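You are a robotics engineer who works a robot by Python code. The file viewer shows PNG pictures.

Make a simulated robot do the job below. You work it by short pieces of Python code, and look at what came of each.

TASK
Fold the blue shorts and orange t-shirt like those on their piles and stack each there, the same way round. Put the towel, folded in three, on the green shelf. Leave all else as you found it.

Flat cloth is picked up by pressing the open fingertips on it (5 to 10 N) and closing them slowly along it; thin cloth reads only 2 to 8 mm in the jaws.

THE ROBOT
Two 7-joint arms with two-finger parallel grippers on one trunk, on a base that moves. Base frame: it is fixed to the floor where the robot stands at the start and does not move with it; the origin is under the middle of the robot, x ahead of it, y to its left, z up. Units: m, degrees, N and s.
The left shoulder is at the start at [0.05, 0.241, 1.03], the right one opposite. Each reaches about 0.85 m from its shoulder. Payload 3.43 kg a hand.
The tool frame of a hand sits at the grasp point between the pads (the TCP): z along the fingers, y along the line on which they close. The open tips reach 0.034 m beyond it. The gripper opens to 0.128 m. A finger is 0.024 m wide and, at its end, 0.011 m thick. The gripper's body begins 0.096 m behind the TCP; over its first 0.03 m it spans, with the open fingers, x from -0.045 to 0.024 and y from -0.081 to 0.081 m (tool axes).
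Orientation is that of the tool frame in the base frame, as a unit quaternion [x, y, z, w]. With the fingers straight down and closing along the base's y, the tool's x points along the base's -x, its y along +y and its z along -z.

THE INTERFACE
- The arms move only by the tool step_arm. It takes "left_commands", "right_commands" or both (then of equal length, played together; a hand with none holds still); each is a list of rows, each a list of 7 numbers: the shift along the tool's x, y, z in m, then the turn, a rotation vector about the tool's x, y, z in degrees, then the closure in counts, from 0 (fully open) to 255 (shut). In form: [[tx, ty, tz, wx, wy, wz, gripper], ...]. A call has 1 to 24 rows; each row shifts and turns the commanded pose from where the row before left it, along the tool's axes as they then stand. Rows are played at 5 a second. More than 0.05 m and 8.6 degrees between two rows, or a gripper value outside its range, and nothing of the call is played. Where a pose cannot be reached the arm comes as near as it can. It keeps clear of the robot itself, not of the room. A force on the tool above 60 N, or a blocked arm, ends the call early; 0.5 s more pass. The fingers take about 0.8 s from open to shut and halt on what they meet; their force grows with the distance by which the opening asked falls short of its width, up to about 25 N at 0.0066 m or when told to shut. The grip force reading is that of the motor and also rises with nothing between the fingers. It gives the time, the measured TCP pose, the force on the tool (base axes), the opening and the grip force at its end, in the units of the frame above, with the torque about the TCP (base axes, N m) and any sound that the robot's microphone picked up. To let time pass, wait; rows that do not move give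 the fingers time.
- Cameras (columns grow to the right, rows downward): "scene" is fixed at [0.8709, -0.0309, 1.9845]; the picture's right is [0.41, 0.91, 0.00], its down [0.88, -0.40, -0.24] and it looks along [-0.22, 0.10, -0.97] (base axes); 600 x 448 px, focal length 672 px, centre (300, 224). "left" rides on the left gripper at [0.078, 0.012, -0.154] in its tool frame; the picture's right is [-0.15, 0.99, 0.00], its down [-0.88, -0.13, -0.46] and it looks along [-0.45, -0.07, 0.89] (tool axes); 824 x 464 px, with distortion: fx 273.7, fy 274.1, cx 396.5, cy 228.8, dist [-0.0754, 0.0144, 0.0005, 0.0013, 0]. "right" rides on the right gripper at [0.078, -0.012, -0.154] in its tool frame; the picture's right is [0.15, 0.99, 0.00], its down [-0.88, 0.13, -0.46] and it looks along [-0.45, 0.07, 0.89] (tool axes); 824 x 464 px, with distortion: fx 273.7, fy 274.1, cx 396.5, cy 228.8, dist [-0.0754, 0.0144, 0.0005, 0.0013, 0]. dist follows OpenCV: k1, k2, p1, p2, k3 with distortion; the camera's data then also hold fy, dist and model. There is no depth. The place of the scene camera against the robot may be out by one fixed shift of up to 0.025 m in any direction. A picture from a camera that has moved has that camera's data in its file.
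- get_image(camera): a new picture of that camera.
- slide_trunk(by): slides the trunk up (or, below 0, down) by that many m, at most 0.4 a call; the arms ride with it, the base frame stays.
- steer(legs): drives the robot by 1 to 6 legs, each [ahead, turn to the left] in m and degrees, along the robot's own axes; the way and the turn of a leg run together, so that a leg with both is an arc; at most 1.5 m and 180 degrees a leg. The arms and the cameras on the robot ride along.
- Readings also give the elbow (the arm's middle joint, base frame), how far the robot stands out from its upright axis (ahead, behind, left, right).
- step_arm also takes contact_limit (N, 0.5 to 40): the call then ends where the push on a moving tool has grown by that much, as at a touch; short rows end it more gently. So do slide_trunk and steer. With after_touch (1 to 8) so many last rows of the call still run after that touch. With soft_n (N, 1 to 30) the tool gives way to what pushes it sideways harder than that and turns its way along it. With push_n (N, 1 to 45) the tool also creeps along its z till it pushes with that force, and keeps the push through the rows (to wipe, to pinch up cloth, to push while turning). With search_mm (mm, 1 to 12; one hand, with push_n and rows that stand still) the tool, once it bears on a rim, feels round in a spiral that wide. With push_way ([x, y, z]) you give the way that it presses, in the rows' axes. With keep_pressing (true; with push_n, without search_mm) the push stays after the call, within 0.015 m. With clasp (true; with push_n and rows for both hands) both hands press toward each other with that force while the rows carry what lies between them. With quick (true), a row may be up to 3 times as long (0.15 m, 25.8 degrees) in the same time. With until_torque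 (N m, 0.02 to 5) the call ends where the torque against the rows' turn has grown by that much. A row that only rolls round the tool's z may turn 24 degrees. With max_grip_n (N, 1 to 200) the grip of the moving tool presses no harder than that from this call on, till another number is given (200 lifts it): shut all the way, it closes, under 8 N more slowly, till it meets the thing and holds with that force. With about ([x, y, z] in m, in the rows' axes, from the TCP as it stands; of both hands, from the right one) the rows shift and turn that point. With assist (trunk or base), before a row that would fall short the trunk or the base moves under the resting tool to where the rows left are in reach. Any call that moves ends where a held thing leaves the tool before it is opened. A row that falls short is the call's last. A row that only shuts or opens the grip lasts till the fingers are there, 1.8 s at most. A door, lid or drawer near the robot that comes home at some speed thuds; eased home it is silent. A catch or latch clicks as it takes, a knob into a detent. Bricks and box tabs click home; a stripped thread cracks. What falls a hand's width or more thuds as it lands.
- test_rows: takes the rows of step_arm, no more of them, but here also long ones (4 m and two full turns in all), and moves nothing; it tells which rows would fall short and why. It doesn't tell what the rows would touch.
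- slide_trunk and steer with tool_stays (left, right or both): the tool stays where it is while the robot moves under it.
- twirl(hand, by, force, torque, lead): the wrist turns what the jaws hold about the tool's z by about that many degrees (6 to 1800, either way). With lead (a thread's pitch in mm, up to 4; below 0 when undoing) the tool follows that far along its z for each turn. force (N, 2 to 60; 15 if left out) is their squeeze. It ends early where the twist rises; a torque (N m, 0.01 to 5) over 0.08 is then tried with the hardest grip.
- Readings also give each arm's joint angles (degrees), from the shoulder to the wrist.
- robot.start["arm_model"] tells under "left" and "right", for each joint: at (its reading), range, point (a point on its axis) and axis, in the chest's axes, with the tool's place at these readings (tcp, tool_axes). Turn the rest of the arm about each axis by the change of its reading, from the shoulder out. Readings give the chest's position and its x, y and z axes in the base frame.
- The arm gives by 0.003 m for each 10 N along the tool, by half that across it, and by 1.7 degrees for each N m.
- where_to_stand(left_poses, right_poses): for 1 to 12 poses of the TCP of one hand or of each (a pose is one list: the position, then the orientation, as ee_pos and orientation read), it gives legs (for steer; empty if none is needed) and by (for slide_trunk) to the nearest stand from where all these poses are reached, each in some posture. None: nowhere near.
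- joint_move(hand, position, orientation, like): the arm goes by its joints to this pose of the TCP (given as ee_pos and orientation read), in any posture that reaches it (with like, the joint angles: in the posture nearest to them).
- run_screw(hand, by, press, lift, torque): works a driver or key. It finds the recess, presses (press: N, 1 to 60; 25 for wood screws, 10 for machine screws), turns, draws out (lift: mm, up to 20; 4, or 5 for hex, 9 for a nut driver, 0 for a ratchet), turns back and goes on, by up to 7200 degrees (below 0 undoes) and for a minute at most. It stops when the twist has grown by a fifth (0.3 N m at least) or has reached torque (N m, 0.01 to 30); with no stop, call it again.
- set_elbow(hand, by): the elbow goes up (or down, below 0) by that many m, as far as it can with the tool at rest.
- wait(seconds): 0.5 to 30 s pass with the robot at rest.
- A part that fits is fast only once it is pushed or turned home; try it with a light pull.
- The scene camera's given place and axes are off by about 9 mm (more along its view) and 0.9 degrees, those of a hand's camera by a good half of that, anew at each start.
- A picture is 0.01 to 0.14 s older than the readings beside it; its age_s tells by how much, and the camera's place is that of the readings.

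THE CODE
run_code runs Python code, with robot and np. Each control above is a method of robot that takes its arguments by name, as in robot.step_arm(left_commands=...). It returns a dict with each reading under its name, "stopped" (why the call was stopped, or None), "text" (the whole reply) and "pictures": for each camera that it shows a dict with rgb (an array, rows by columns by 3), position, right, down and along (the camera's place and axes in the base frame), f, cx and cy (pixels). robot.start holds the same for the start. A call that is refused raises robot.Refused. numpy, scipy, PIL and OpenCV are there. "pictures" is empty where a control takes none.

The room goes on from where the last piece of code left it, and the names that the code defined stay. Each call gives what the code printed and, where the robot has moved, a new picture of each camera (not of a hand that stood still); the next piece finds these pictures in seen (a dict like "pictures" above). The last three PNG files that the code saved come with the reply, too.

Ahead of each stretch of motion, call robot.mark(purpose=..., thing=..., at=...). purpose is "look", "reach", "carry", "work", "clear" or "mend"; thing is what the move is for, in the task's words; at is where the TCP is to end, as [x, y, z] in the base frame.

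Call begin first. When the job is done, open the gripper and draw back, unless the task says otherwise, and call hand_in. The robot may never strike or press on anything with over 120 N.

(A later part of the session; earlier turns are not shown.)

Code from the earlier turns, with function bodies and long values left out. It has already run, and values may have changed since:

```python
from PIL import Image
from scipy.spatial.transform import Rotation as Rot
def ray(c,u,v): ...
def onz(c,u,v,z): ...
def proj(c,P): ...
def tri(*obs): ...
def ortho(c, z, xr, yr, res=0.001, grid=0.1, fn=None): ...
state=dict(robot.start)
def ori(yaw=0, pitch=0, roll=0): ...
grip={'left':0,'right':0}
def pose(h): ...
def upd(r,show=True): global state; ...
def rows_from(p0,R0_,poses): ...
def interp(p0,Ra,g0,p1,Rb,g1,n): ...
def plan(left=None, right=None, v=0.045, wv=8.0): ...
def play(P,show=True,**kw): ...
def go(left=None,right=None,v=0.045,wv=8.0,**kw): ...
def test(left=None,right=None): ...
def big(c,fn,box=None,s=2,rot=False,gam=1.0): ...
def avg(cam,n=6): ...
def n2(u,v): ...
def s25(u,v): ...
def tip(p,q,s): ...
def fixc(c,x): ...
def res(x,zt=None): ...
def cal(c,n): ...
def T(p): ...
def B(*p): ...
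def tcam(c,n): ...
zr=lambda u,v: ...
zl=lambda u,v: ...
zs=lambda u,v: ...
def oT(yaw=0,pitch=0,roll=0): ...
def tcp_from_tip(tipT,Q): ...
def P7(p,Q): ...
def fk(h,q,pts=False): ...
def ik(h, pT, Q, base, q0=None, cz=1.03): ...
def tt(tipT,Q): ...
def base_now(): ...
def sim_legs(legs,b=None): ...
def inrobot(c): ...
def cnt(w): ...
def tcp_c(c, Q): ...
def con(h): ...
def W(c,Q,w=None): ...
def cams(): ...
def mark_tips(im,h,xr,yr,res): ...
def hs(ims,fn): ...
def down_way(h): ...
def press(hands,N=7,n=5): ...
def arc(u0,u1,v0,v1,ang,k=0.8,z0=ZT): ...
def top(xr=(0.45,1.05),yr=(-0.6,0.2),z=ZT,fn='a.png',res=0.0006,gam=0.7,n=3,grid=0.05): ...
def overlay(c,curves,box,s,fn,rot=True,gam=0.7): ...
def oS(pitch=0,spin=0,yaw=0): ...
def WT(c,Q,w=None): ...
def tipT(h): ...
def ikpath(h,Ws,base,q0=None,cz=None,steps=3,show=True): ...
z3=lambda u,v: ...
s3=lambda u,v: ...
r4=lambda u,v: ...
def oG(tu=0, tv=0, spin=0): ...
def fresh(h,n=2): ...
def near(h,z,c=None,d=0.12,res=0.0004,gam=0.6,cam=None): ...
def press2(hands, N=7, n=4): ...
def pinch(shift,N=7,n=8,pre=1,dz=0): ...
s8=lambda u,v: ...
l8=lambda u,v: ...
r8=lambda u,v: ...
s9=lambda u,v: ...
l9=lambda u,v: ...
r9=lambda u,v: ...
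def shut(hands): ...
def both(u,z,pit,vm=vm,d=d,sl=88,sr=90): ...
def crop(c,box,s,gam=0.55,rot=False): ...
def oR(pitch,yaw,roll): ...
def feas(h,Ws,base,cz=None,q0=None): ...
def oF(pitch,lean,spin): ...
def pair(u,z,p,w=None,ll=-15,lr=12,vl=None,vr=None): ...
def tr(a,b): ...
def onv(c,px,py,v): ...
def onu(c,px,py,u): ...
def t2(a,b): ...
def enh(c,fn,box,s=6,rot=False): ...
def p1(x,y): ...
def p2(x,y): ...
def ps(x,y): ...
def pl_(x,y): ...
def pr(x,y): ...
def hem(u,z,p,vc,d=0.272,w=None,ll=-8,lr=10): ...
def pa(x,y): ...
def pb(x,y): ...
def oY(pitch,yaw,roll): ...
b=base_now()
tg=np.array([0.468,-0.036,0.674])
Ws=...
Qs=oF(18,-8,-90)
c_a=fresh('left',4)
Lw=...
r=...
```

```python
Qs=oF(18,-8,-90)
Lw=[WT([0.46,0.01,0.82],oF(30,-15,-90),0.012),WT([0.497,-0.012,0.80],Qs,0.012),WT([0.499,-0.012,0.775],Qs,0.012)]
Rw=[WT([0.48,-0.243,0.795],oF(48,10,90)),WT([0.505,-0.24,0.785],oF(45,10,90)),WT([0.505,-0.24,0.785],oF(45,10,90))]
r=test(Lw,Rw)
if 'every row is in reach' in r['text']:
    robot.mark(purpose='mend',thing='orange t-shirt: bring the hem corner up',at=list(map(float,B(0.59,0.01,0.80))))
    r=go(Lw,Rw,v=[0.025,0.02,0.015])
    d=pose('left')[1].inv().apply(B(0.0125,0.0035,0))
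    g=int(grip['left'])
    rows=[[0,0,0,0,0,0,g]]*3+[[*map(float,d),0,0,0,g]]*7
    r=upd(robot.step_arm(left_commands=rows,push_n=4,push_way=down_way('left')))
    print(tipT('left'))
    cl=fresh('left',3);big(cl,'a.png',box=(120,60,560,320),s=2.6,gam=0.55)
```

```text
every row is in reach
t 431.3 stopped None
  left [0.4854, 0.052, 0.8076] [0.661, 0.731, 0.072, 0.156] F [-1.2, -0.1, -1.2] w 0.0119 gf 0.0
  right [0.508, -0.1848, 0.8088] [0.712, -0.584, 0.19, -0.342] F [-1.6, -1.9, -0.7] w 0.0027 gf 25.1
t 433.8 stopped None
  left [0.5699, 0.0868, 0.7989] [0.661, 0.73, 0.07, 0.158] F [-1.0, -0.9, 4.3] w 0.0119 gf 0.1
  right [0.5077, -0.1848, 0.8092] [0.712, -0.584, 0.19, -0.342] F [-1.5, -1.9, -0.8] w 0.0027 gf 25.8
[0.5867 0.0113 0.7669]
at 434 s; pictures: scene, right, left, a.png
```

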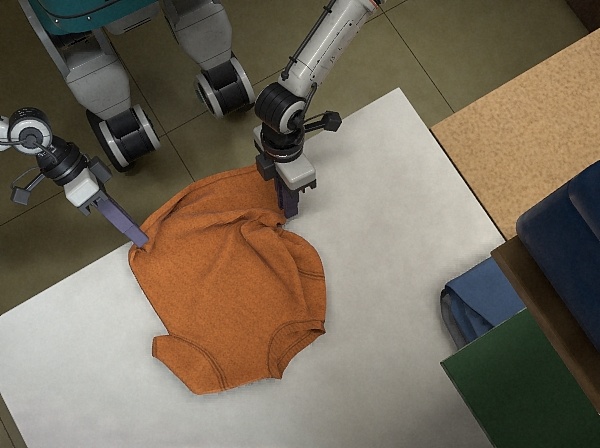

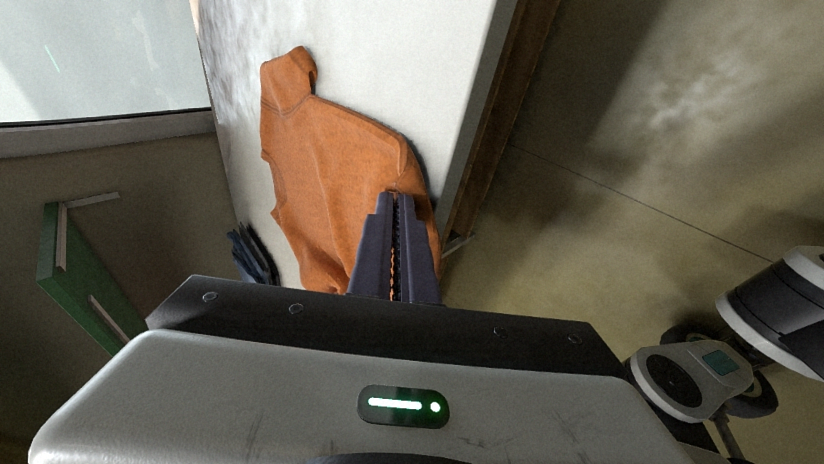

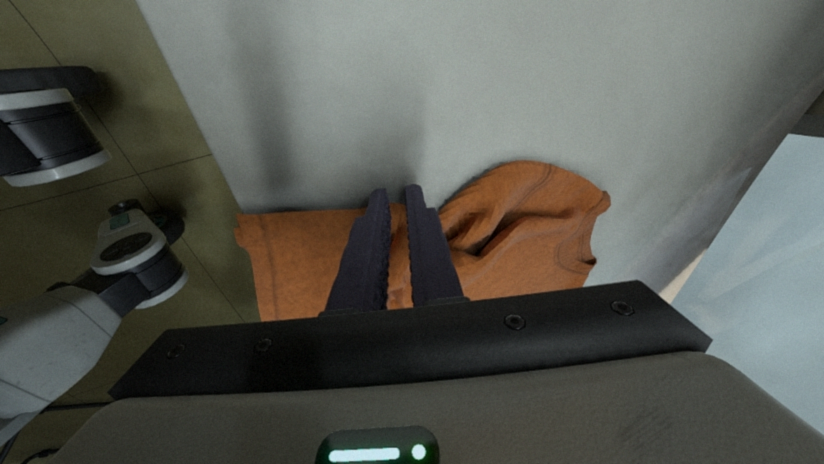

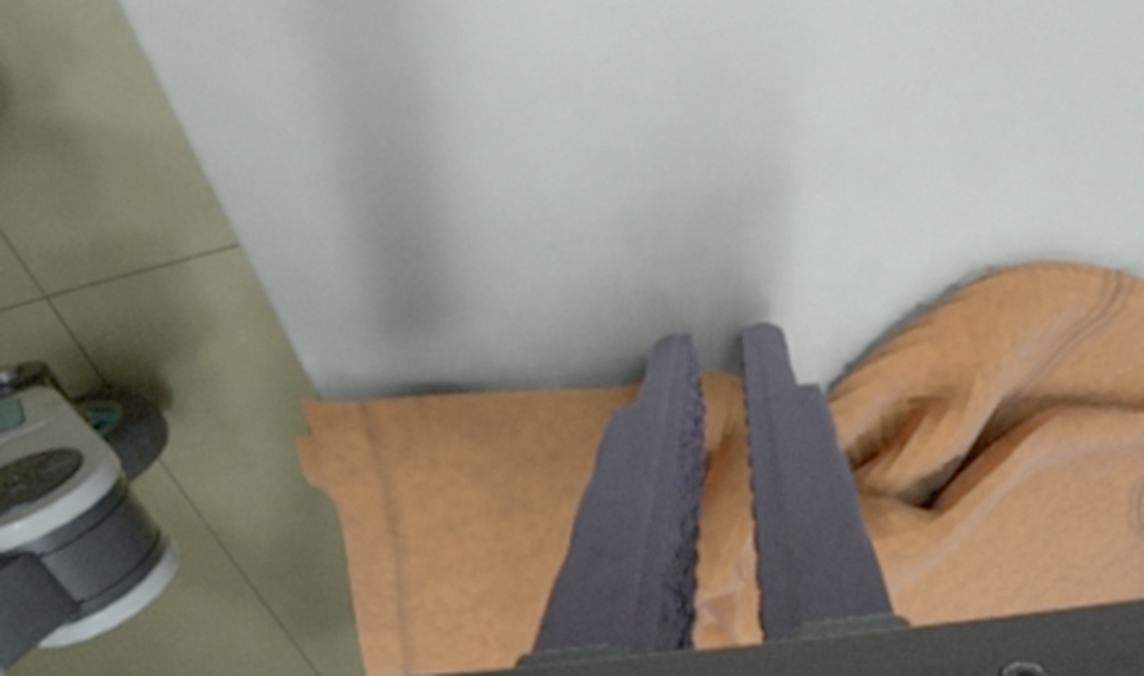

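```python
Lw=[WT([0.571,0.009,0.7655],Qs),WT([0.568,0.015,0.81],Qs,0.03),WT([0.47,0.04,0.825],oF(38,-22,-90),0.06),WT([0.428,0.045,0.785],oF(46,-30,-90),0.07)]
r=test(Lw)
if 'every row is in reach' in r['text']:
    robot.mark(purpose='reach',thing='orange t-shirt: left hem corner',at=list(map(float,B(0.44,0.0,0.78))))
    r=go(Lw,None,v=[0.008,0.02,0.035,0.03])
    cl=fresh('left',4);cs=top((0.38,0.62),(-0.15,0.1),z=0.765,fn='a.png',res=0.0003,grid=0.02)
    big(cl,'b.png',box=(330,130,500,310),s=5,gam=0.5)
```

```text
every row is in reach
t 436.8 stopped None
  left [0.3957, 0.1116, 0.8033] [0.664, 0.601, 0.127, 0.426] F [-1.1, -0.2, -0.5] w 0.0694 gf 0.1
  right [0.5081, -0.185, 0.8091] [0.712, -0.584, 0.19, -0.342] F [-1.0, -1.1, -0.1] w 0.0027 gf 24.7
at 437 s; pictures: scene, left, a.png, b.png
```

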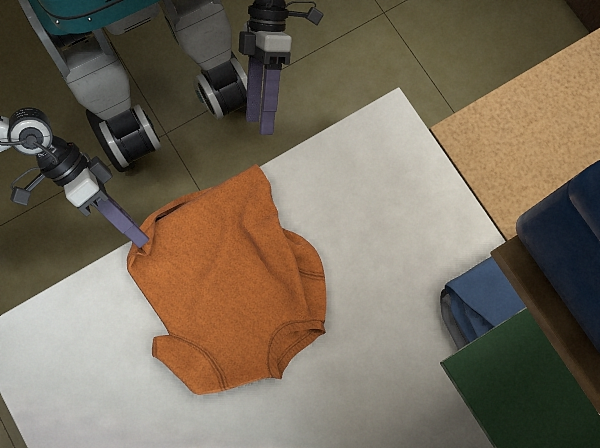

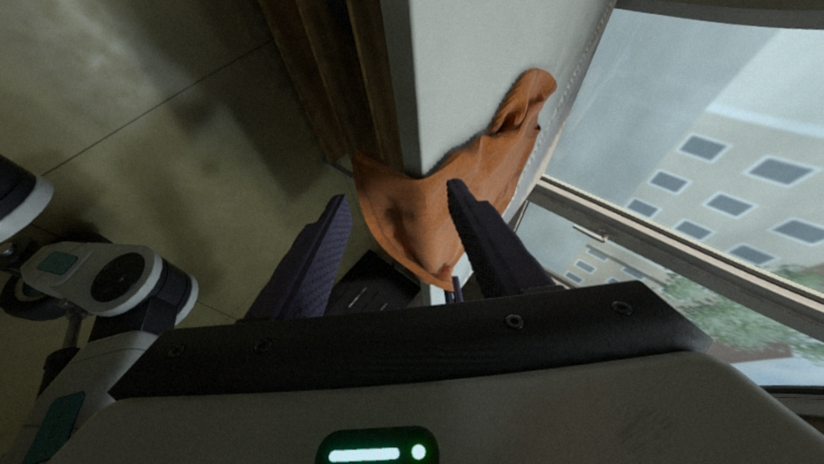

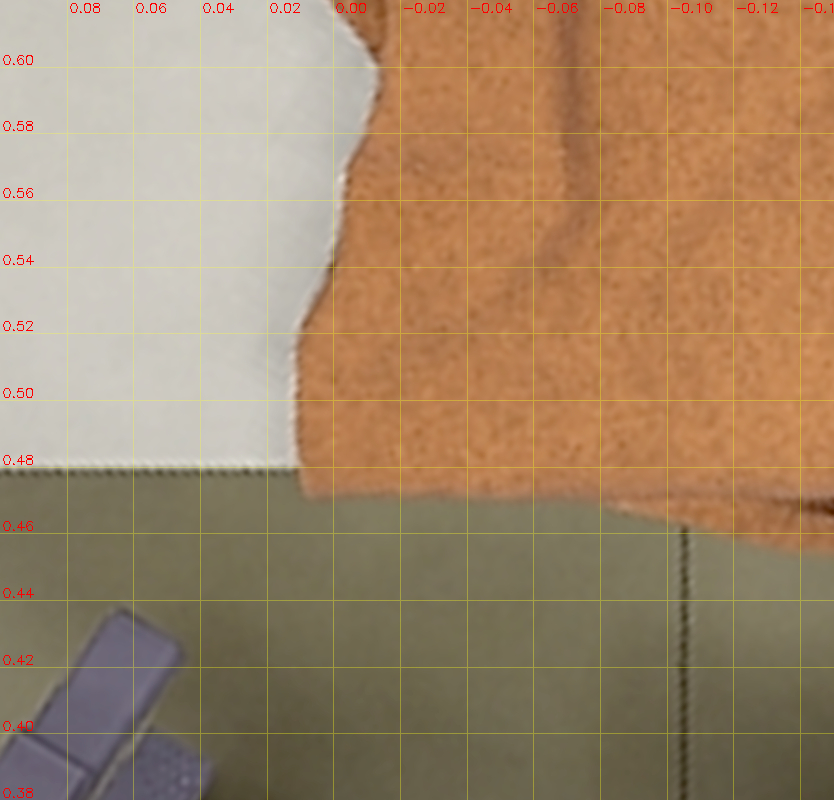

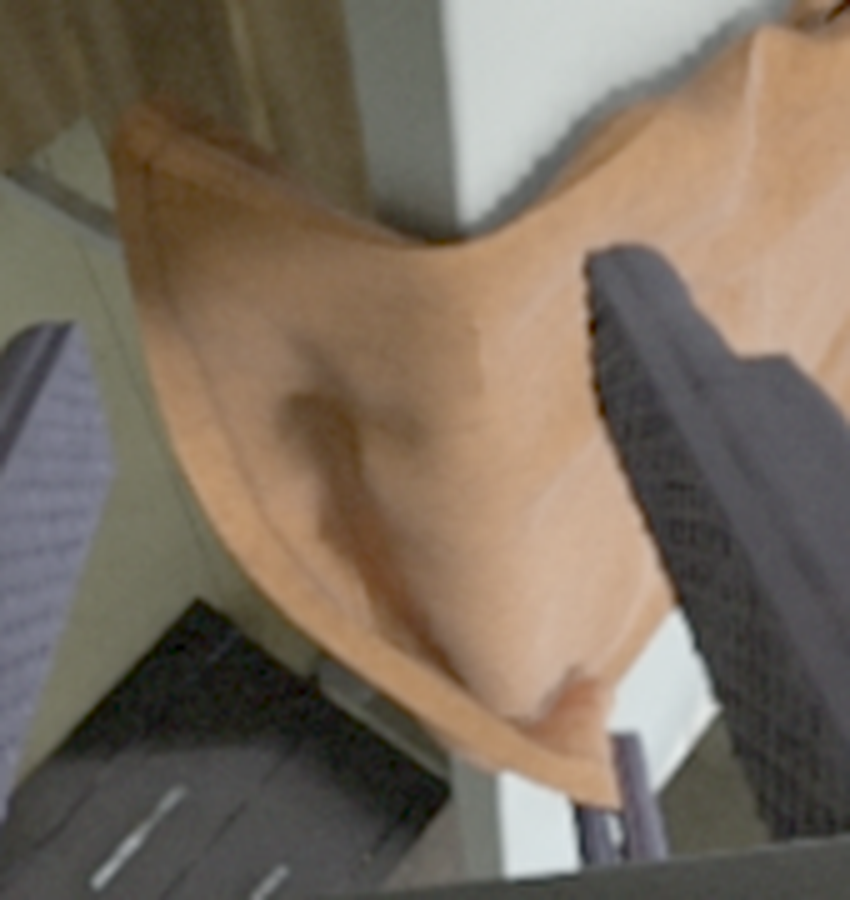

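```python
c_a=cl
o,d=ray(c_a,330+125/5,130+118/5)
for u in(0.455,0.465,0.475): print((o+d*(u-o[0])/d[0]).round(3))
tg=np.array([0.472,-0.022,0.695])
Ws=[WT([0.425,0.045,0.735],oY(62,-52,125),0.06),WT(tg,oY(68,-55,135)),WT([0.44,0.0,0.80],oY(62,-55,85)),WT([0.52,0.02,1.0],oY(60,-60,35)),WT([0.56,0.02,1.22],oY(60,-65,0)),WT([0.50,0.02,1.0],oY(55,-80,-30)),WT([0.60,0.02,0.79],oG(10,-45,0)),WT([0.60,-0.09,0.79],oG(25,45,0))]
r=test(Ws)
q=ikpath('left',[pose('left')]+Ws,base_now(),steps=5)
```

```text
[0.455 0.037 0.703]
[0.465 0.022 0.687]
[0.475 0.006 0.671]
left hand would fall short: row 8 (row 8: the arm would meet the robot's body; short by 0.03 m and 17.0 degrees; no clear posture reaches the last pose from here; it does with the tool turned by [-28.0, 1.0, -11.0] degrees about the base axes; with assist the robot looks for a place from which the rows are in reach)
left [0.406 0.062 0.803] [  68.   63. -118.  140.  -13.  -49.   20.] 0.0 0.0 [0.25 0.46 1.06] [0.26 0.18 0.95]
left [0.407 0.069 0.751] [  68.   63. -129.  123.  -60.  -30.   -7.] 0.0 0.0 [0.25 0.46 1.06] [0.28 0.23 0.86]
left [0.454 0.004 0.708] [  61.   45. -124.  104.  -72.  -33.   -0.] 0.0 0.0 [0.3  0.39 1.01] [0.33 0.18 0.8 ]
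left [0.423 0.025 0.816] [  76.   61. -124.  131.  -32.  -26.   12.] 0.0 0.0 [0.26 0.45 1.08] [0.3  0.2  0.93]
left [0.505 0.046 1.017] [ 122.   65. -126.  127.   99.  -18.  -37.] 0.0 0.0 [0.24 0.47 1.2 ] [0.4  0.22 1.13]
left [0.548 0.047 1.237] [ 135.   54. -107.   98.  139.  -49.  -24.] 0.0 0.0 [0.25 0.43 1.26] [0.46 0.23 1.35]
left [0.495 0.047 1.02 ] [ 117.   62. -118.  113.  141.  -38.  -23.] 0.0 0.0 [0.26 0.45 1.19] [0.46 0.24 1.15]
left [0.595 0.044 0.814] [  94.   39. -125.   82.  155.  -30.   -1.] 0.0 0.0 [0.35 0.37 1.13] [0.56 0.21 0.98]
left [ 0.587 -0.113  0.811] [  69.  -20.  -90.   47.   30. -109.   65.] 44.1 6.4 [0.35 0.06 1.03] [ 0.47 -0.21  0.98]
at 437 s; pictures: scene
```

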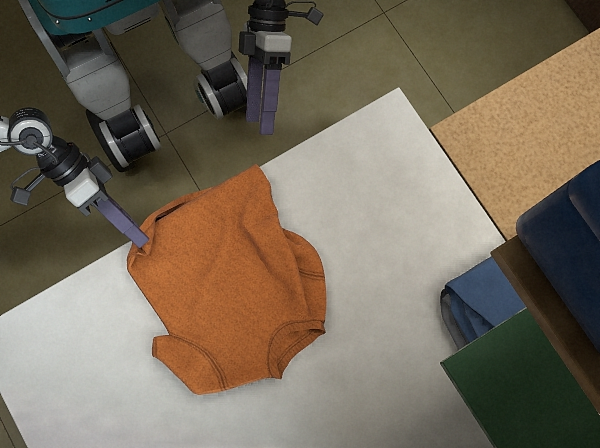

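```python
Qg=oY(68,-55,138)
Lw=[WT([0.425,0.07,0.715],Qg,0.06)]
r=test(Lw)
if 'every row is in reach' in r['text']:
    r=go(Lw,None,v=0.02)
    print(state['left_joint angles'])
    cl=fresh('left',6);big(cl,'a.png',box=(280,90,520,320),s=4.5,gam=0.5)
```

```text
every row is in reach
t 439.4 stopped None
  left [0.393, 0.145, 0.7278] [0.828, -0.045, 0.394, 0.397] F [-0.2, 0.7, -1.2] w 0.0626 gf 0.0
  right [0.5081, -0.1848, 0.8091] [0.712, -0.584, 0.19, -0.342] F [0.3, -1.3, 0.4] w 0.0027 gf 24.8
[57.9, 64.4, -123.4, 112.1, -95.4, -30.0, 10.0]
at 439 s; pictures: scene, left, a.png
```

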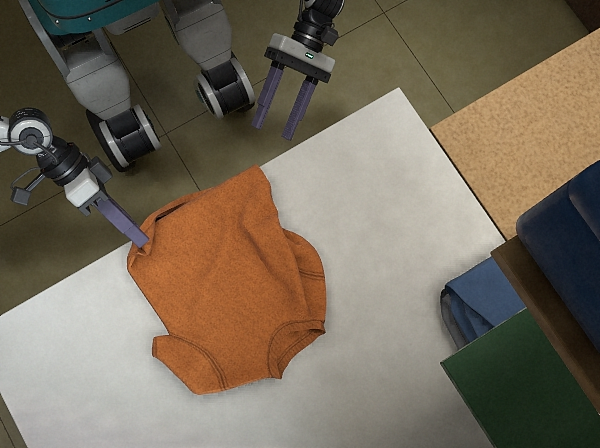

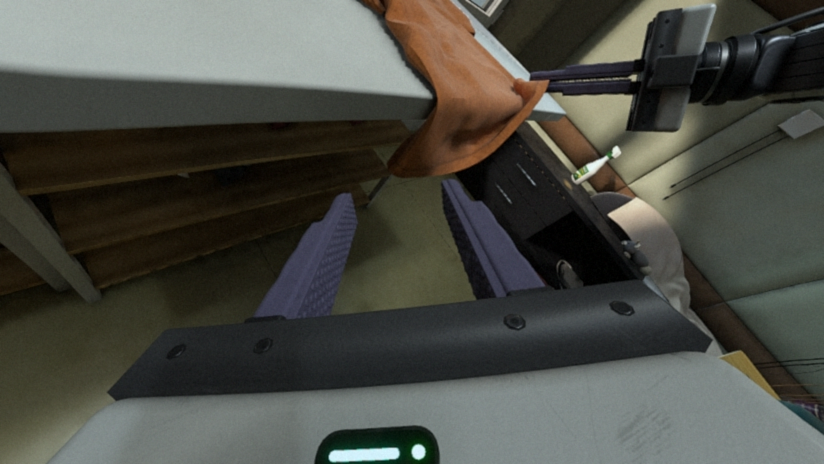

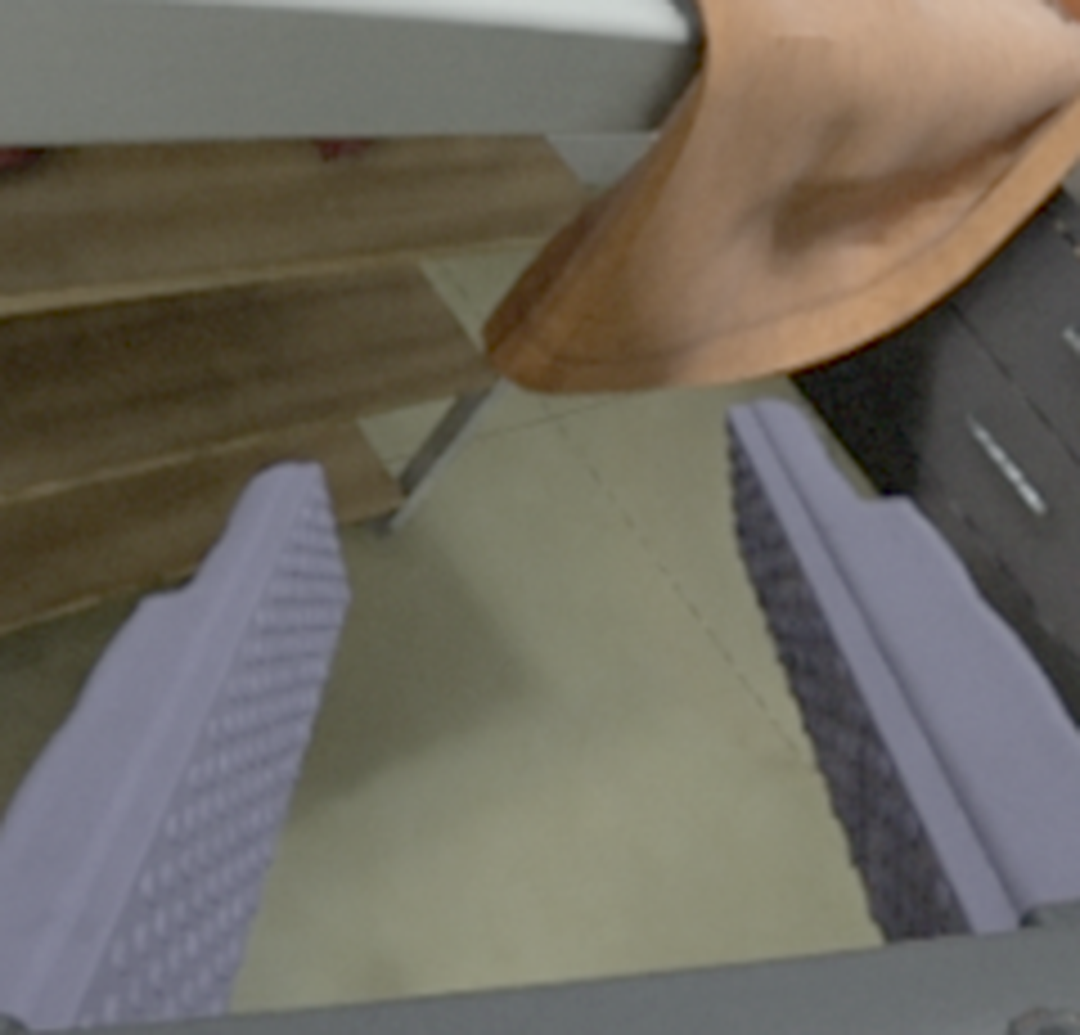

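```python
def pa(x,y): return (c_a,330+x/5,130+y/5)
def pb(x,y): return (cl,280+x/4.5,90+y/4.5)
print('tip',tri(pa(128,112),pb(490,358)),tri(pa(112,148),pb(530,388)),tri(pa(152,100),pb(486,330)))
print('stitch',tri(pa(152,165),pb(545,355)))
print('edge',tri(pa(455,240),pb(700,60)))
print('hem',tri(pa(150,370),pb(720,385)),tri(pa(215,520),pb(880,330)))
print(T(Qg.apply([1,0,0])),T(Qg.apply([0,1,0])),T(Qg.apply([0,0,1])))
```

```text
tip (array([0.481 , 0.0049, 0.6715]), [0.004, 0.004]) (array([0.4693, 0.0055, 0.6767]), [0.0028, 0.0028]) (array([0.482 , 0.0121, 0.6808]), [0.0043, 0.0043])
stitch (array([ 0.476 , -0.0039,  0.6789]), [0.0024, 0.0024])
edge (array([0.4808, 0.0147, 0.7593]), [0.0013, 0.0013])
hem (array([ 0.4556, -0.0553,  0.6804]), [0.0022, 0.0022]) (array([ 0.4389, -0.0688,  0.7162]), [0.0035, 0.0035])
[0.7077959  0.15575631 0.68903188] [-0.46497551 -0.63157962  0.62040709] [ 0.53181081 -0.75950455 -0.37460659]
at 439 s; pictures: none, as the robot has not moved
```

```python
Qg=oY(86,-67,176)
Lw=[WT([0.455,0.04,0.69],Qg,0.066),WT([0.469,-0.019,0.688],Qg,0.066)]
Ws=[WT([0.43,-0.015,0.72],oY(78,-60,150)),WT([0.44,0.0,0.80],oY(62,-55,90)),WT([0.52,0.02,1.0],oY(60,-60,35)),WT([0.56,0.02,1.22],oY(60,-65,0))]
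r=test(Lw+Ws)
if 'every row is in reach' in r['text']:
    r=go(Lw,None,v=[0.02,0.012],wv=7)
    print(state['left_joint angles'])
    cl=fresh('left',4);big(cl,'a.png',box=(280,60,520,320),s=4,gam=0.5)
```

```text
every row is in reach
t 442.4 stopped None
  left [0.451, 0.0675, 0.6908] [0.645, -0.344, 0.58, 0.359] F [-0.2, 0.9, -2.2] w 0.0653 gf 0.1
  right [0.5081, -0.1848, 0.809] [0.712, -0.584, 0.19, -0.342] F [0.1, -1.2, 0.2] w 0.0027 gf 25.1
[50.9, 38.6, -121.3, 77.2, -120.6, -52.2, 1.5]
at 442 s; pictures: scene, left, a.png
```

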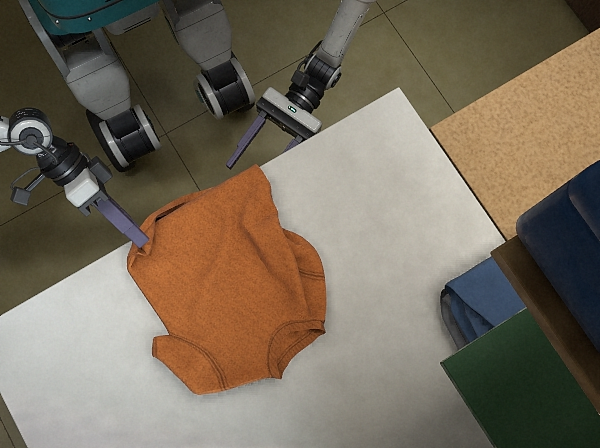

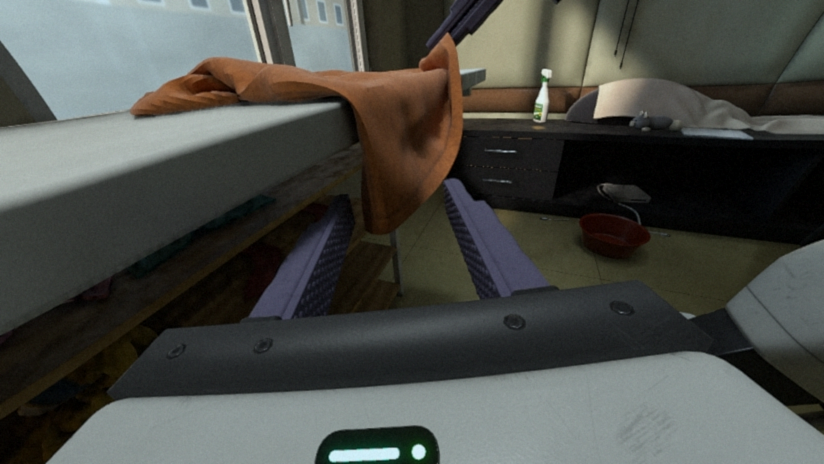

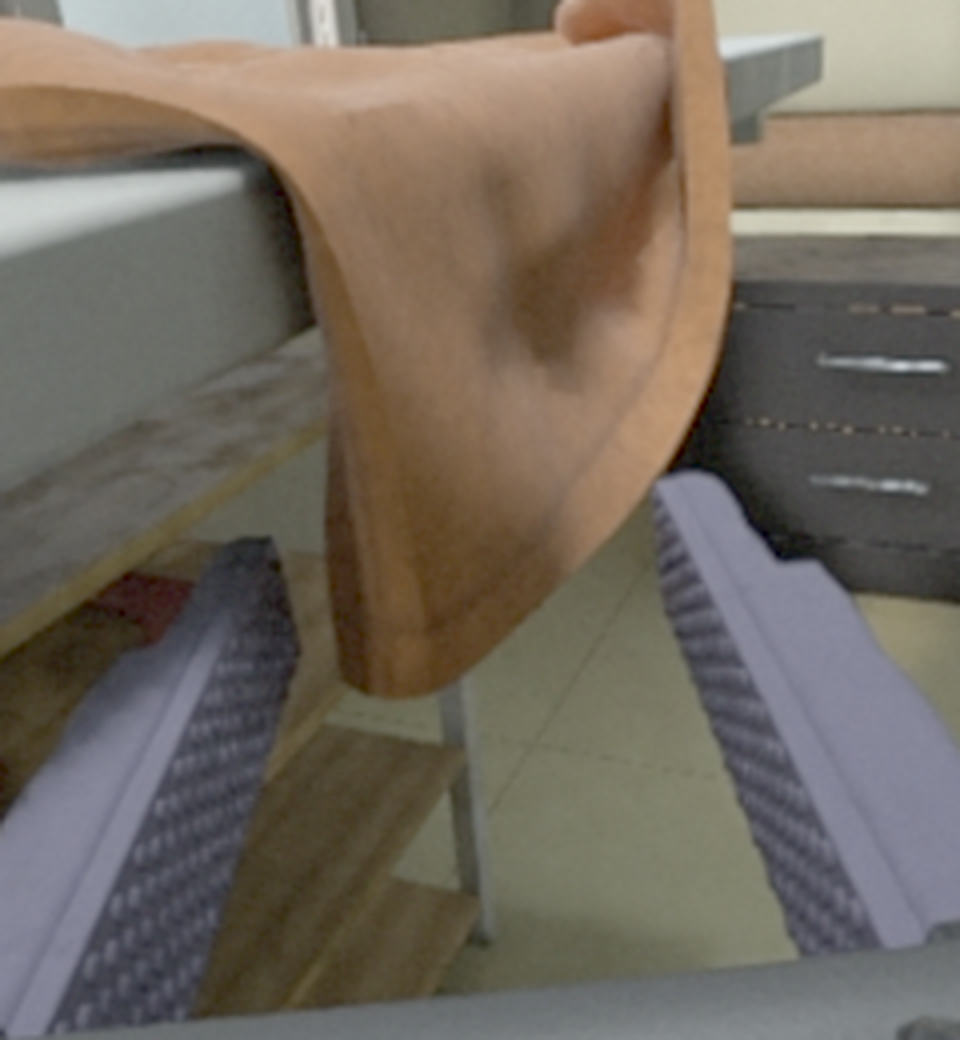

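```python
r=go([WT([0.470,-0.021,0.689],Qg,0.0),WT([0.467,-0.021,0.689],Qg,0.0)],None,v=[0.0005,0.001])
pr_,Qr_=pose('right')
Lw=[WT([0.425,-0.02,0.71],oY(80,-60,155)),WT([0.43,0.0,0.81],oY(62,-55,92)),WT([0.51,0.015,1.0],oY(60,-60,35)),WT([0.55,0.035,1.26],oY(60,-65,0))]
Rw=[(pr_,Qr_,None),WT([0.47,-0.24,0.82],oF(45,10,90)),WT([0.51,-0.23,1.0],oF(35,10,90)),WT([0.55,-0.215,1.26],oF(28,8,90))]
r=test(Lw,Rw)
if 'every row is in reach' in r['text'] and state['left_grip_width']>0.0015:
    robot.mark(purpose='work',thing='orange t-shirt: hang by both hem corners',at=list(map(float,Lw[-1][0])))
    r=go(Lw,Rw,v=0.025,wv=7)
    print(state['left_joint angles'])
    cs=tcam(avg('scene',2),'scene');big(cs,'a.png',box=(40,0,360,290),s=3.5,gam=0.55)
```

```text
t 444.2 stopped None
  left [0.4486, 0.0663, 0.691] [0.645, -0.341, 0.58, 0.362] F [0.9, 0.7, -1.6] w 0.0034 gf 25.1
  right [0.5081, -0.1848, 0.809] [0.712, -0.584, 0.19, -0.342] F [0.1, -1.2, 0.1] w 0.0027 gf 24.9
every row is in reach
t 452.2 stopped None
  left [0.5288, 0.1254, 1.277] [0.419, 0.757, -0.245, 0.437] F [-0.5, -0.6, -0.6] w 0.0034 gf 25.3
  right [0.5567, -0.151, 1.2896] [0.737, -0.627, 0.111, -0.226] F [-0.8, -0.3, 0.3] w 0.0027 gf 25.0
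[141.1, 52.0, -110.3, 92.9, 145.1, -53.5, -25.2]
at 452 s; pictures: scene, right, left, a.png
```

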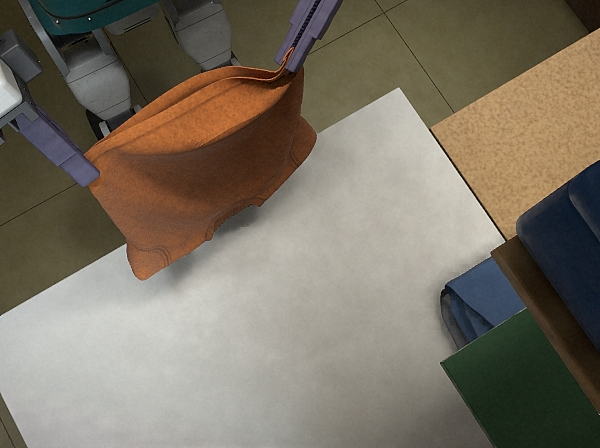

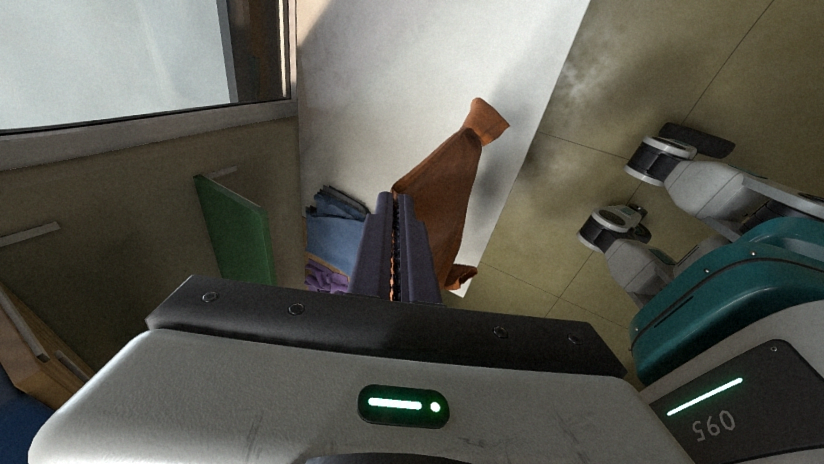

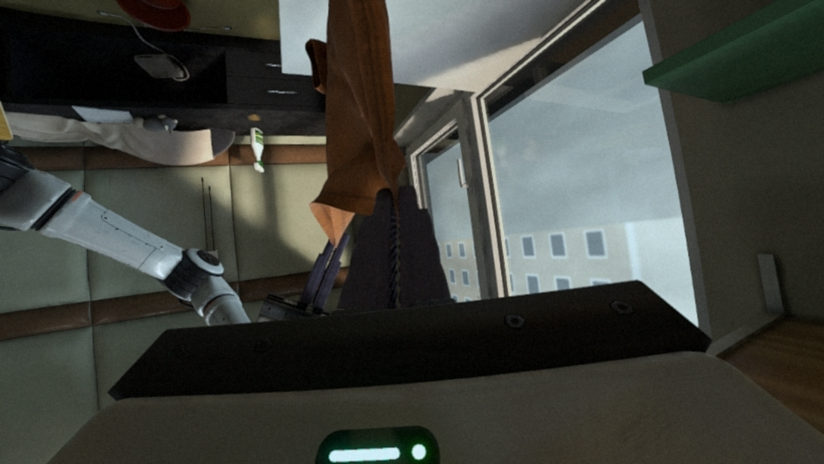

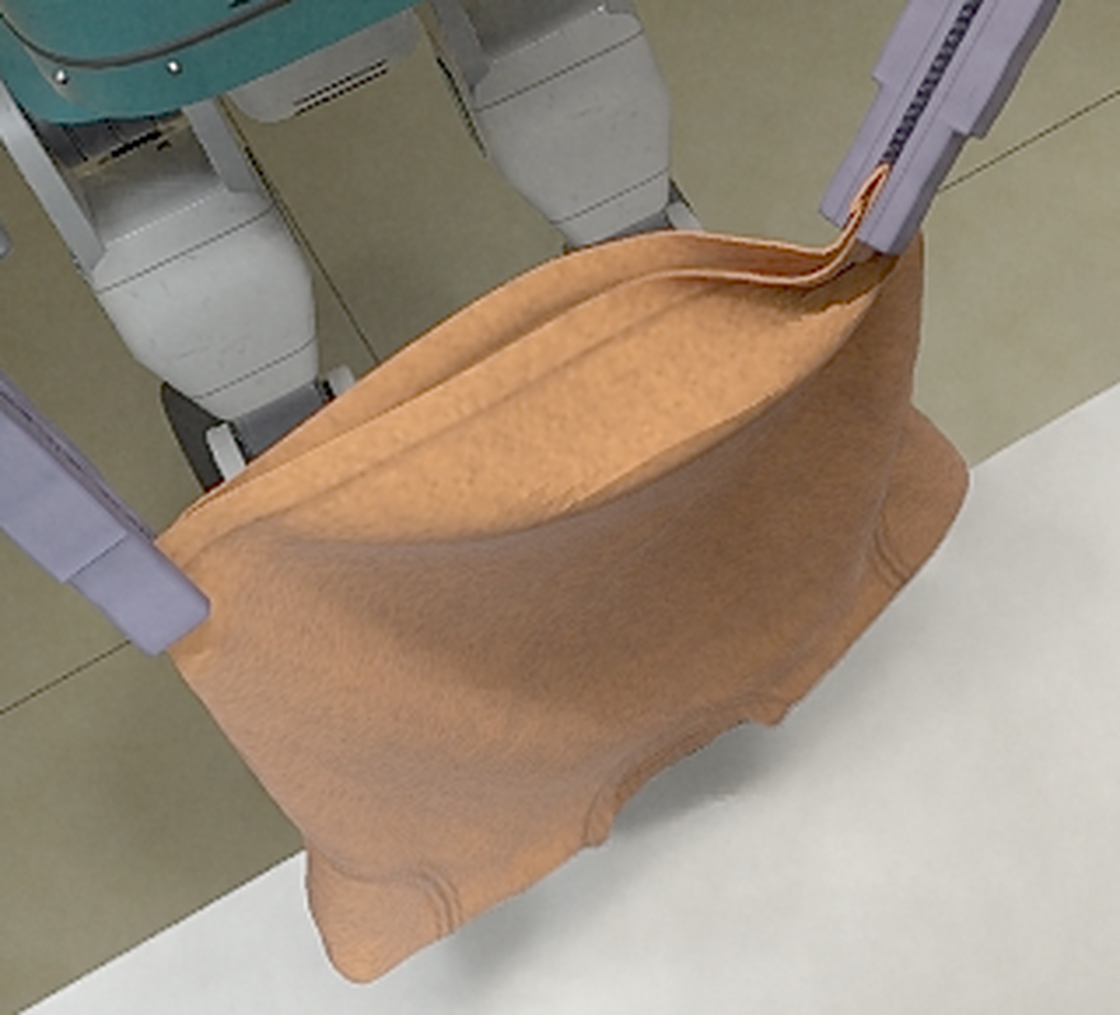

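```python
vc=-0.06;dh=0.268
def hem2(u,z,QL,QR,vc=vc,d=dh): return WT([u,vc+d/2,z],QL),WT([u,vc-d/2,z],QR)
P=[hem2(0.455,1.24,oY(55,-78,0),oF(15,8,90)),hem2(0.455,1.07,oY(52,-85,-5),oF(8,8,90)),hem2(0.53,0.91,oG(8,-48,-30),oF(0,8,90))]
r=test([p[0] for p in P],[p[1] for p in P])
legs=[[0.245,-6]];b1=tuple(sim_legs(legs));print(b1)
P2=[hem2(0.775,0.91,oG(8,-48,-30),oF(0,8,90)),hem2(0.845,0.785,oG(12,-42,-8),oF(3,8,90))]
for i,h in enumerate(('left','right')):
    q=ikpath(h,[pose(h)]+[p[i] for p in P],base_now())
    ikpath(h,[p[i] for p in P2],b1,q0=q)
```

```text
every row is in reach
(np.float64(0.276), np.float64(-0.067), np.float64(-9.0))
left [0.54  0.06  1.277] [ 141.   53. -110.   93.  145.  -54.  -26.] 0.0 0.0 [0.24 0.42 1.28] [0.45 0.25 1.39]
left [0.449 0.101 1.26 ] [ 144.   63. -107.  100.  150.  -69.  -33.] 0.0 0.0 [0.21 0.46 1.25] [0.41 0.29 1.39]
left [0.453 0.101 1.091] [ 130.   70. -116.  113.  144.  -58.  -46.] 0.0 0.0 [0.21 0.48 1.2 ] [0.44 0.29 1.24]
left [0.526 0.099 0.932] [ 115.   59. -130.  103.  148.  -39.  -20.] 0.0 0.0 [0.27 0.44 1.19] [0.5  0.27 1.09]
left [0.771 0.099 0.932] [ 121.   73. -134.  107.  141.  -44.  -17.] 0.0 0.0 [0.5  0.44 1.17] [0.74 0.27 1.09]
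left [0.839 0.097 0.81 ] [ 100.   57. -132.   89.  152.  -31.  -14.] 0.0 0.0 [0.58 0.38 1.15] [0.79 0.25 0.98]
right [ 0.534 -0.218  1.29 ] [ 128.   30.  -76.   74.  100. -104.  -45.] 0.0 0.0 [ 0.28 -0.43  1.3 ] [ 0.42 -0.25  1.5 ]
right [ 0.446 -0.199  1.273] [ 130.   31.  -75.   81.  115. -112.  -32.] 0.0 0.0 [ 0.27 -0.44  1.31] [ 0.39 -0.23  1.5 ]
right [ 0.45  -0.199  1.103] [114.  40. -82. 104. 111. -97. -26.] 0.0 0.0 [ 0.28 -0.48  1.23] [ 0.42 -0.23  1.33]
right [ 0.53  -0.199  0.944] [ 97.  34. -92.  88. 101. -86. -39.] 0.0 0.0 [ 0.33 -0.45  1.16] [ 0.53 -0.23  1.18]
right [ 0.775 -0.199  0.944] [ 97.  20. -91.  79. 101. -86. -40.] 0.0 0.0 [ 0.57 -0.45  1.16] [ 0.77 -0.23  1.18]
right [ 0.843 -0.199  0.819] [ 85.  11. -96.  57.  94. -74. -53.] 0.0 0.0 [ 0.58 -0.4   1.1 ] [ 0.83 -0.23  1.05]
at 453 s; pictures: scene
```

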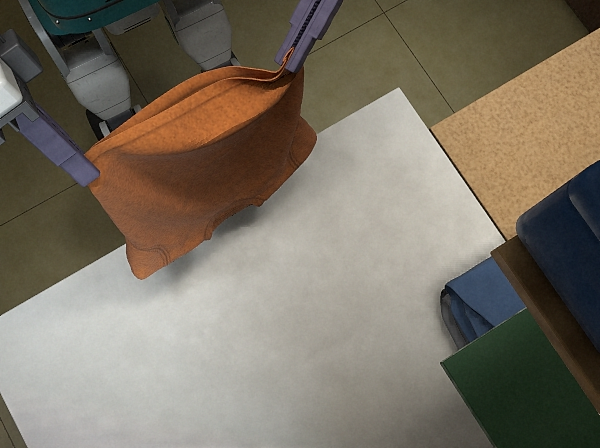

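```python
import inspect
print(base_now(), tipT('left'), tipT('right'))
```

```text
(np.float64(0.032), np.float64(-0.041), -3.0) [0.5525 0.0329 1.2601] [ 0.5499 -0.2134  1.2599]
at 453 s; pictures: none, as the robot has not moved
```

```python
c=tcam(avg('scene',3),'scene');big(c,'a.png',None,2,gam=0.8)
cl=fresh('left');cr=fresh('right')
big(cl,'b.png',None,1.3,rot=False,gam=0.8);big(cr,'c.png',None,1.3,gam=0.8)
print(vc,dh)
P=[hem2(0.455,1.24,oY(55,-78,0),oF(15,8,90)),hem2(0.455,1.07,oY(52,-85,-5),oF(8,8,90)),hem2(0.53,0.91,oG(8,-48,-30),oF(0,8,90))]
r=test([p[0] for p in P],[p[1] for p in P])
```

```text
-0.06 0.268
every row is in reach
at 453 s; pictures: scene, a.png, b.png, c.png
```

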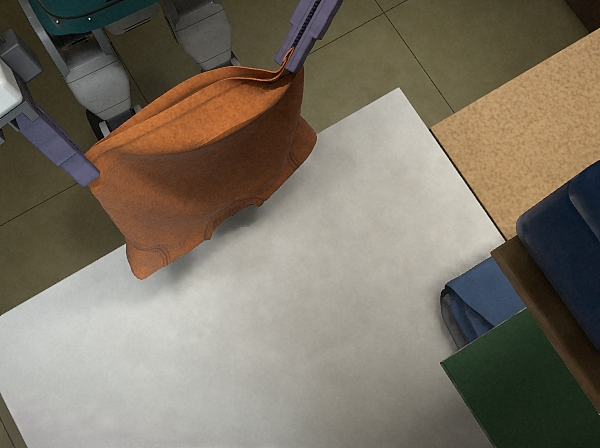

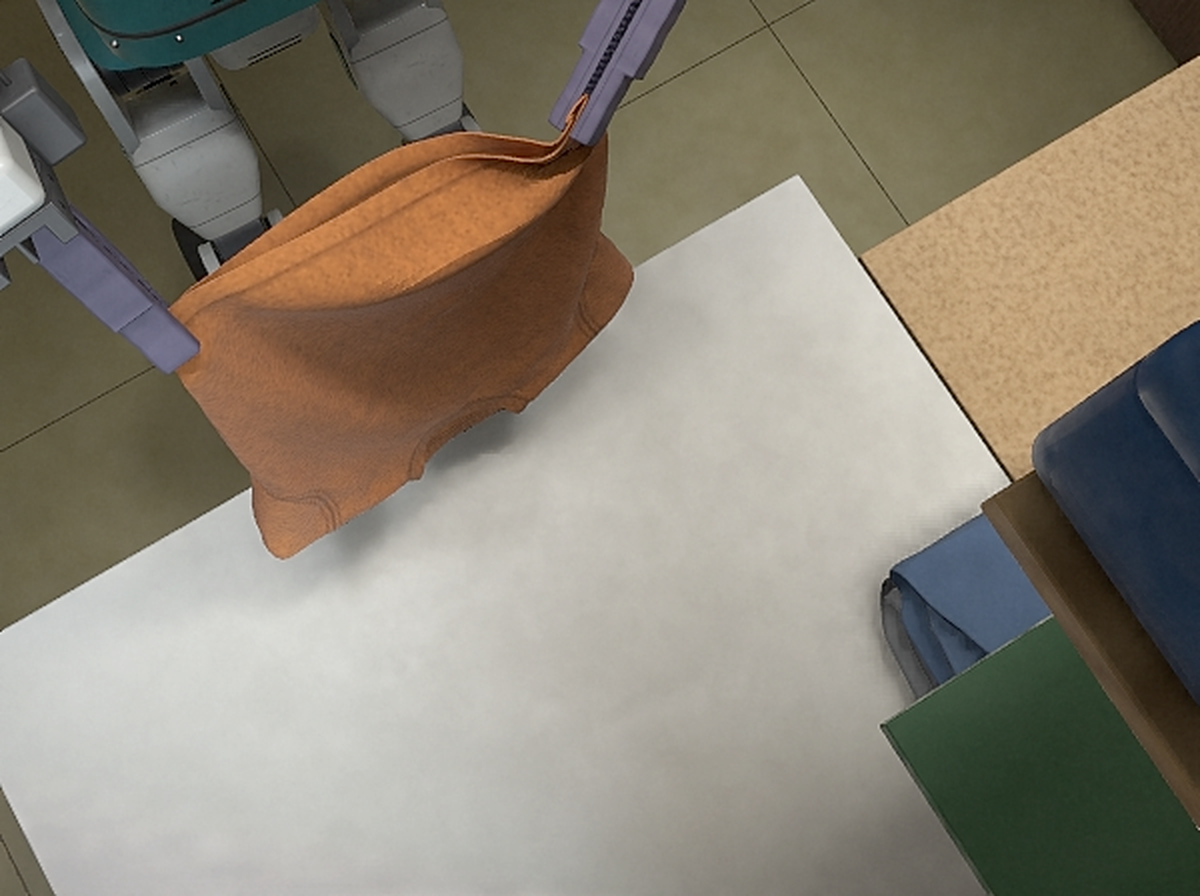

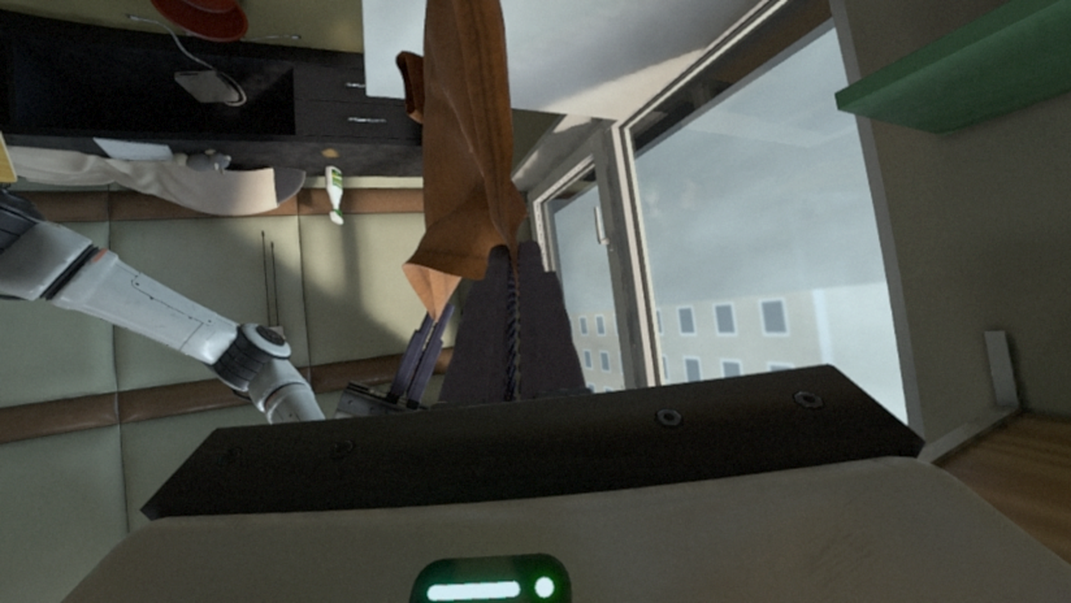

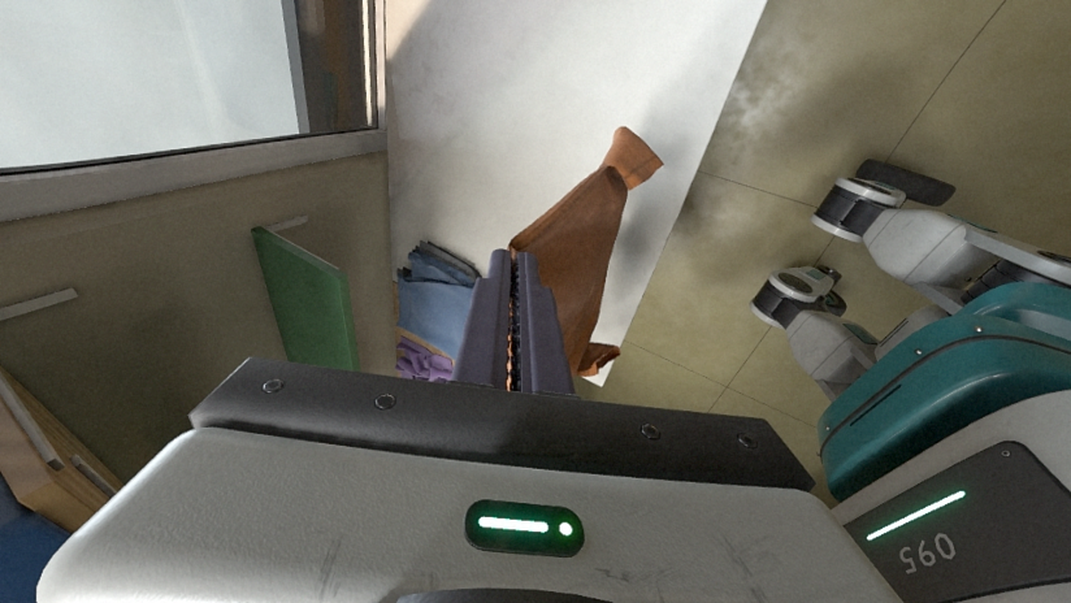

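```python
robot.mark(purpose='carry',thing='orange t-shirt',at=list(map(float,B(0.845,vc,0.785))))
r=go([p[0] for p in P],[p[1] for p in P],v=0.035)
print(tipT('left'),tipT('right'))
```

```text
t 457.0 stopped None
  left [0.509, 0.1664, 0.9324] [0.182, 0.893, -0.363, 0.192] F [-0.5, 1.2, -1.5] w 0.0034 gf 25.5
  right [0.5491, -0.1323, 0.9435] [0.747, -0.661, -0.055, -0.047] F [-0.5, -1.1, 0.5] w 0.0027 gf 24.2
[0.5297 0.0776 0.9099] [ 0.5287 -0.1937  0.9099]
at 457 s; pictures: scene, right, left
```

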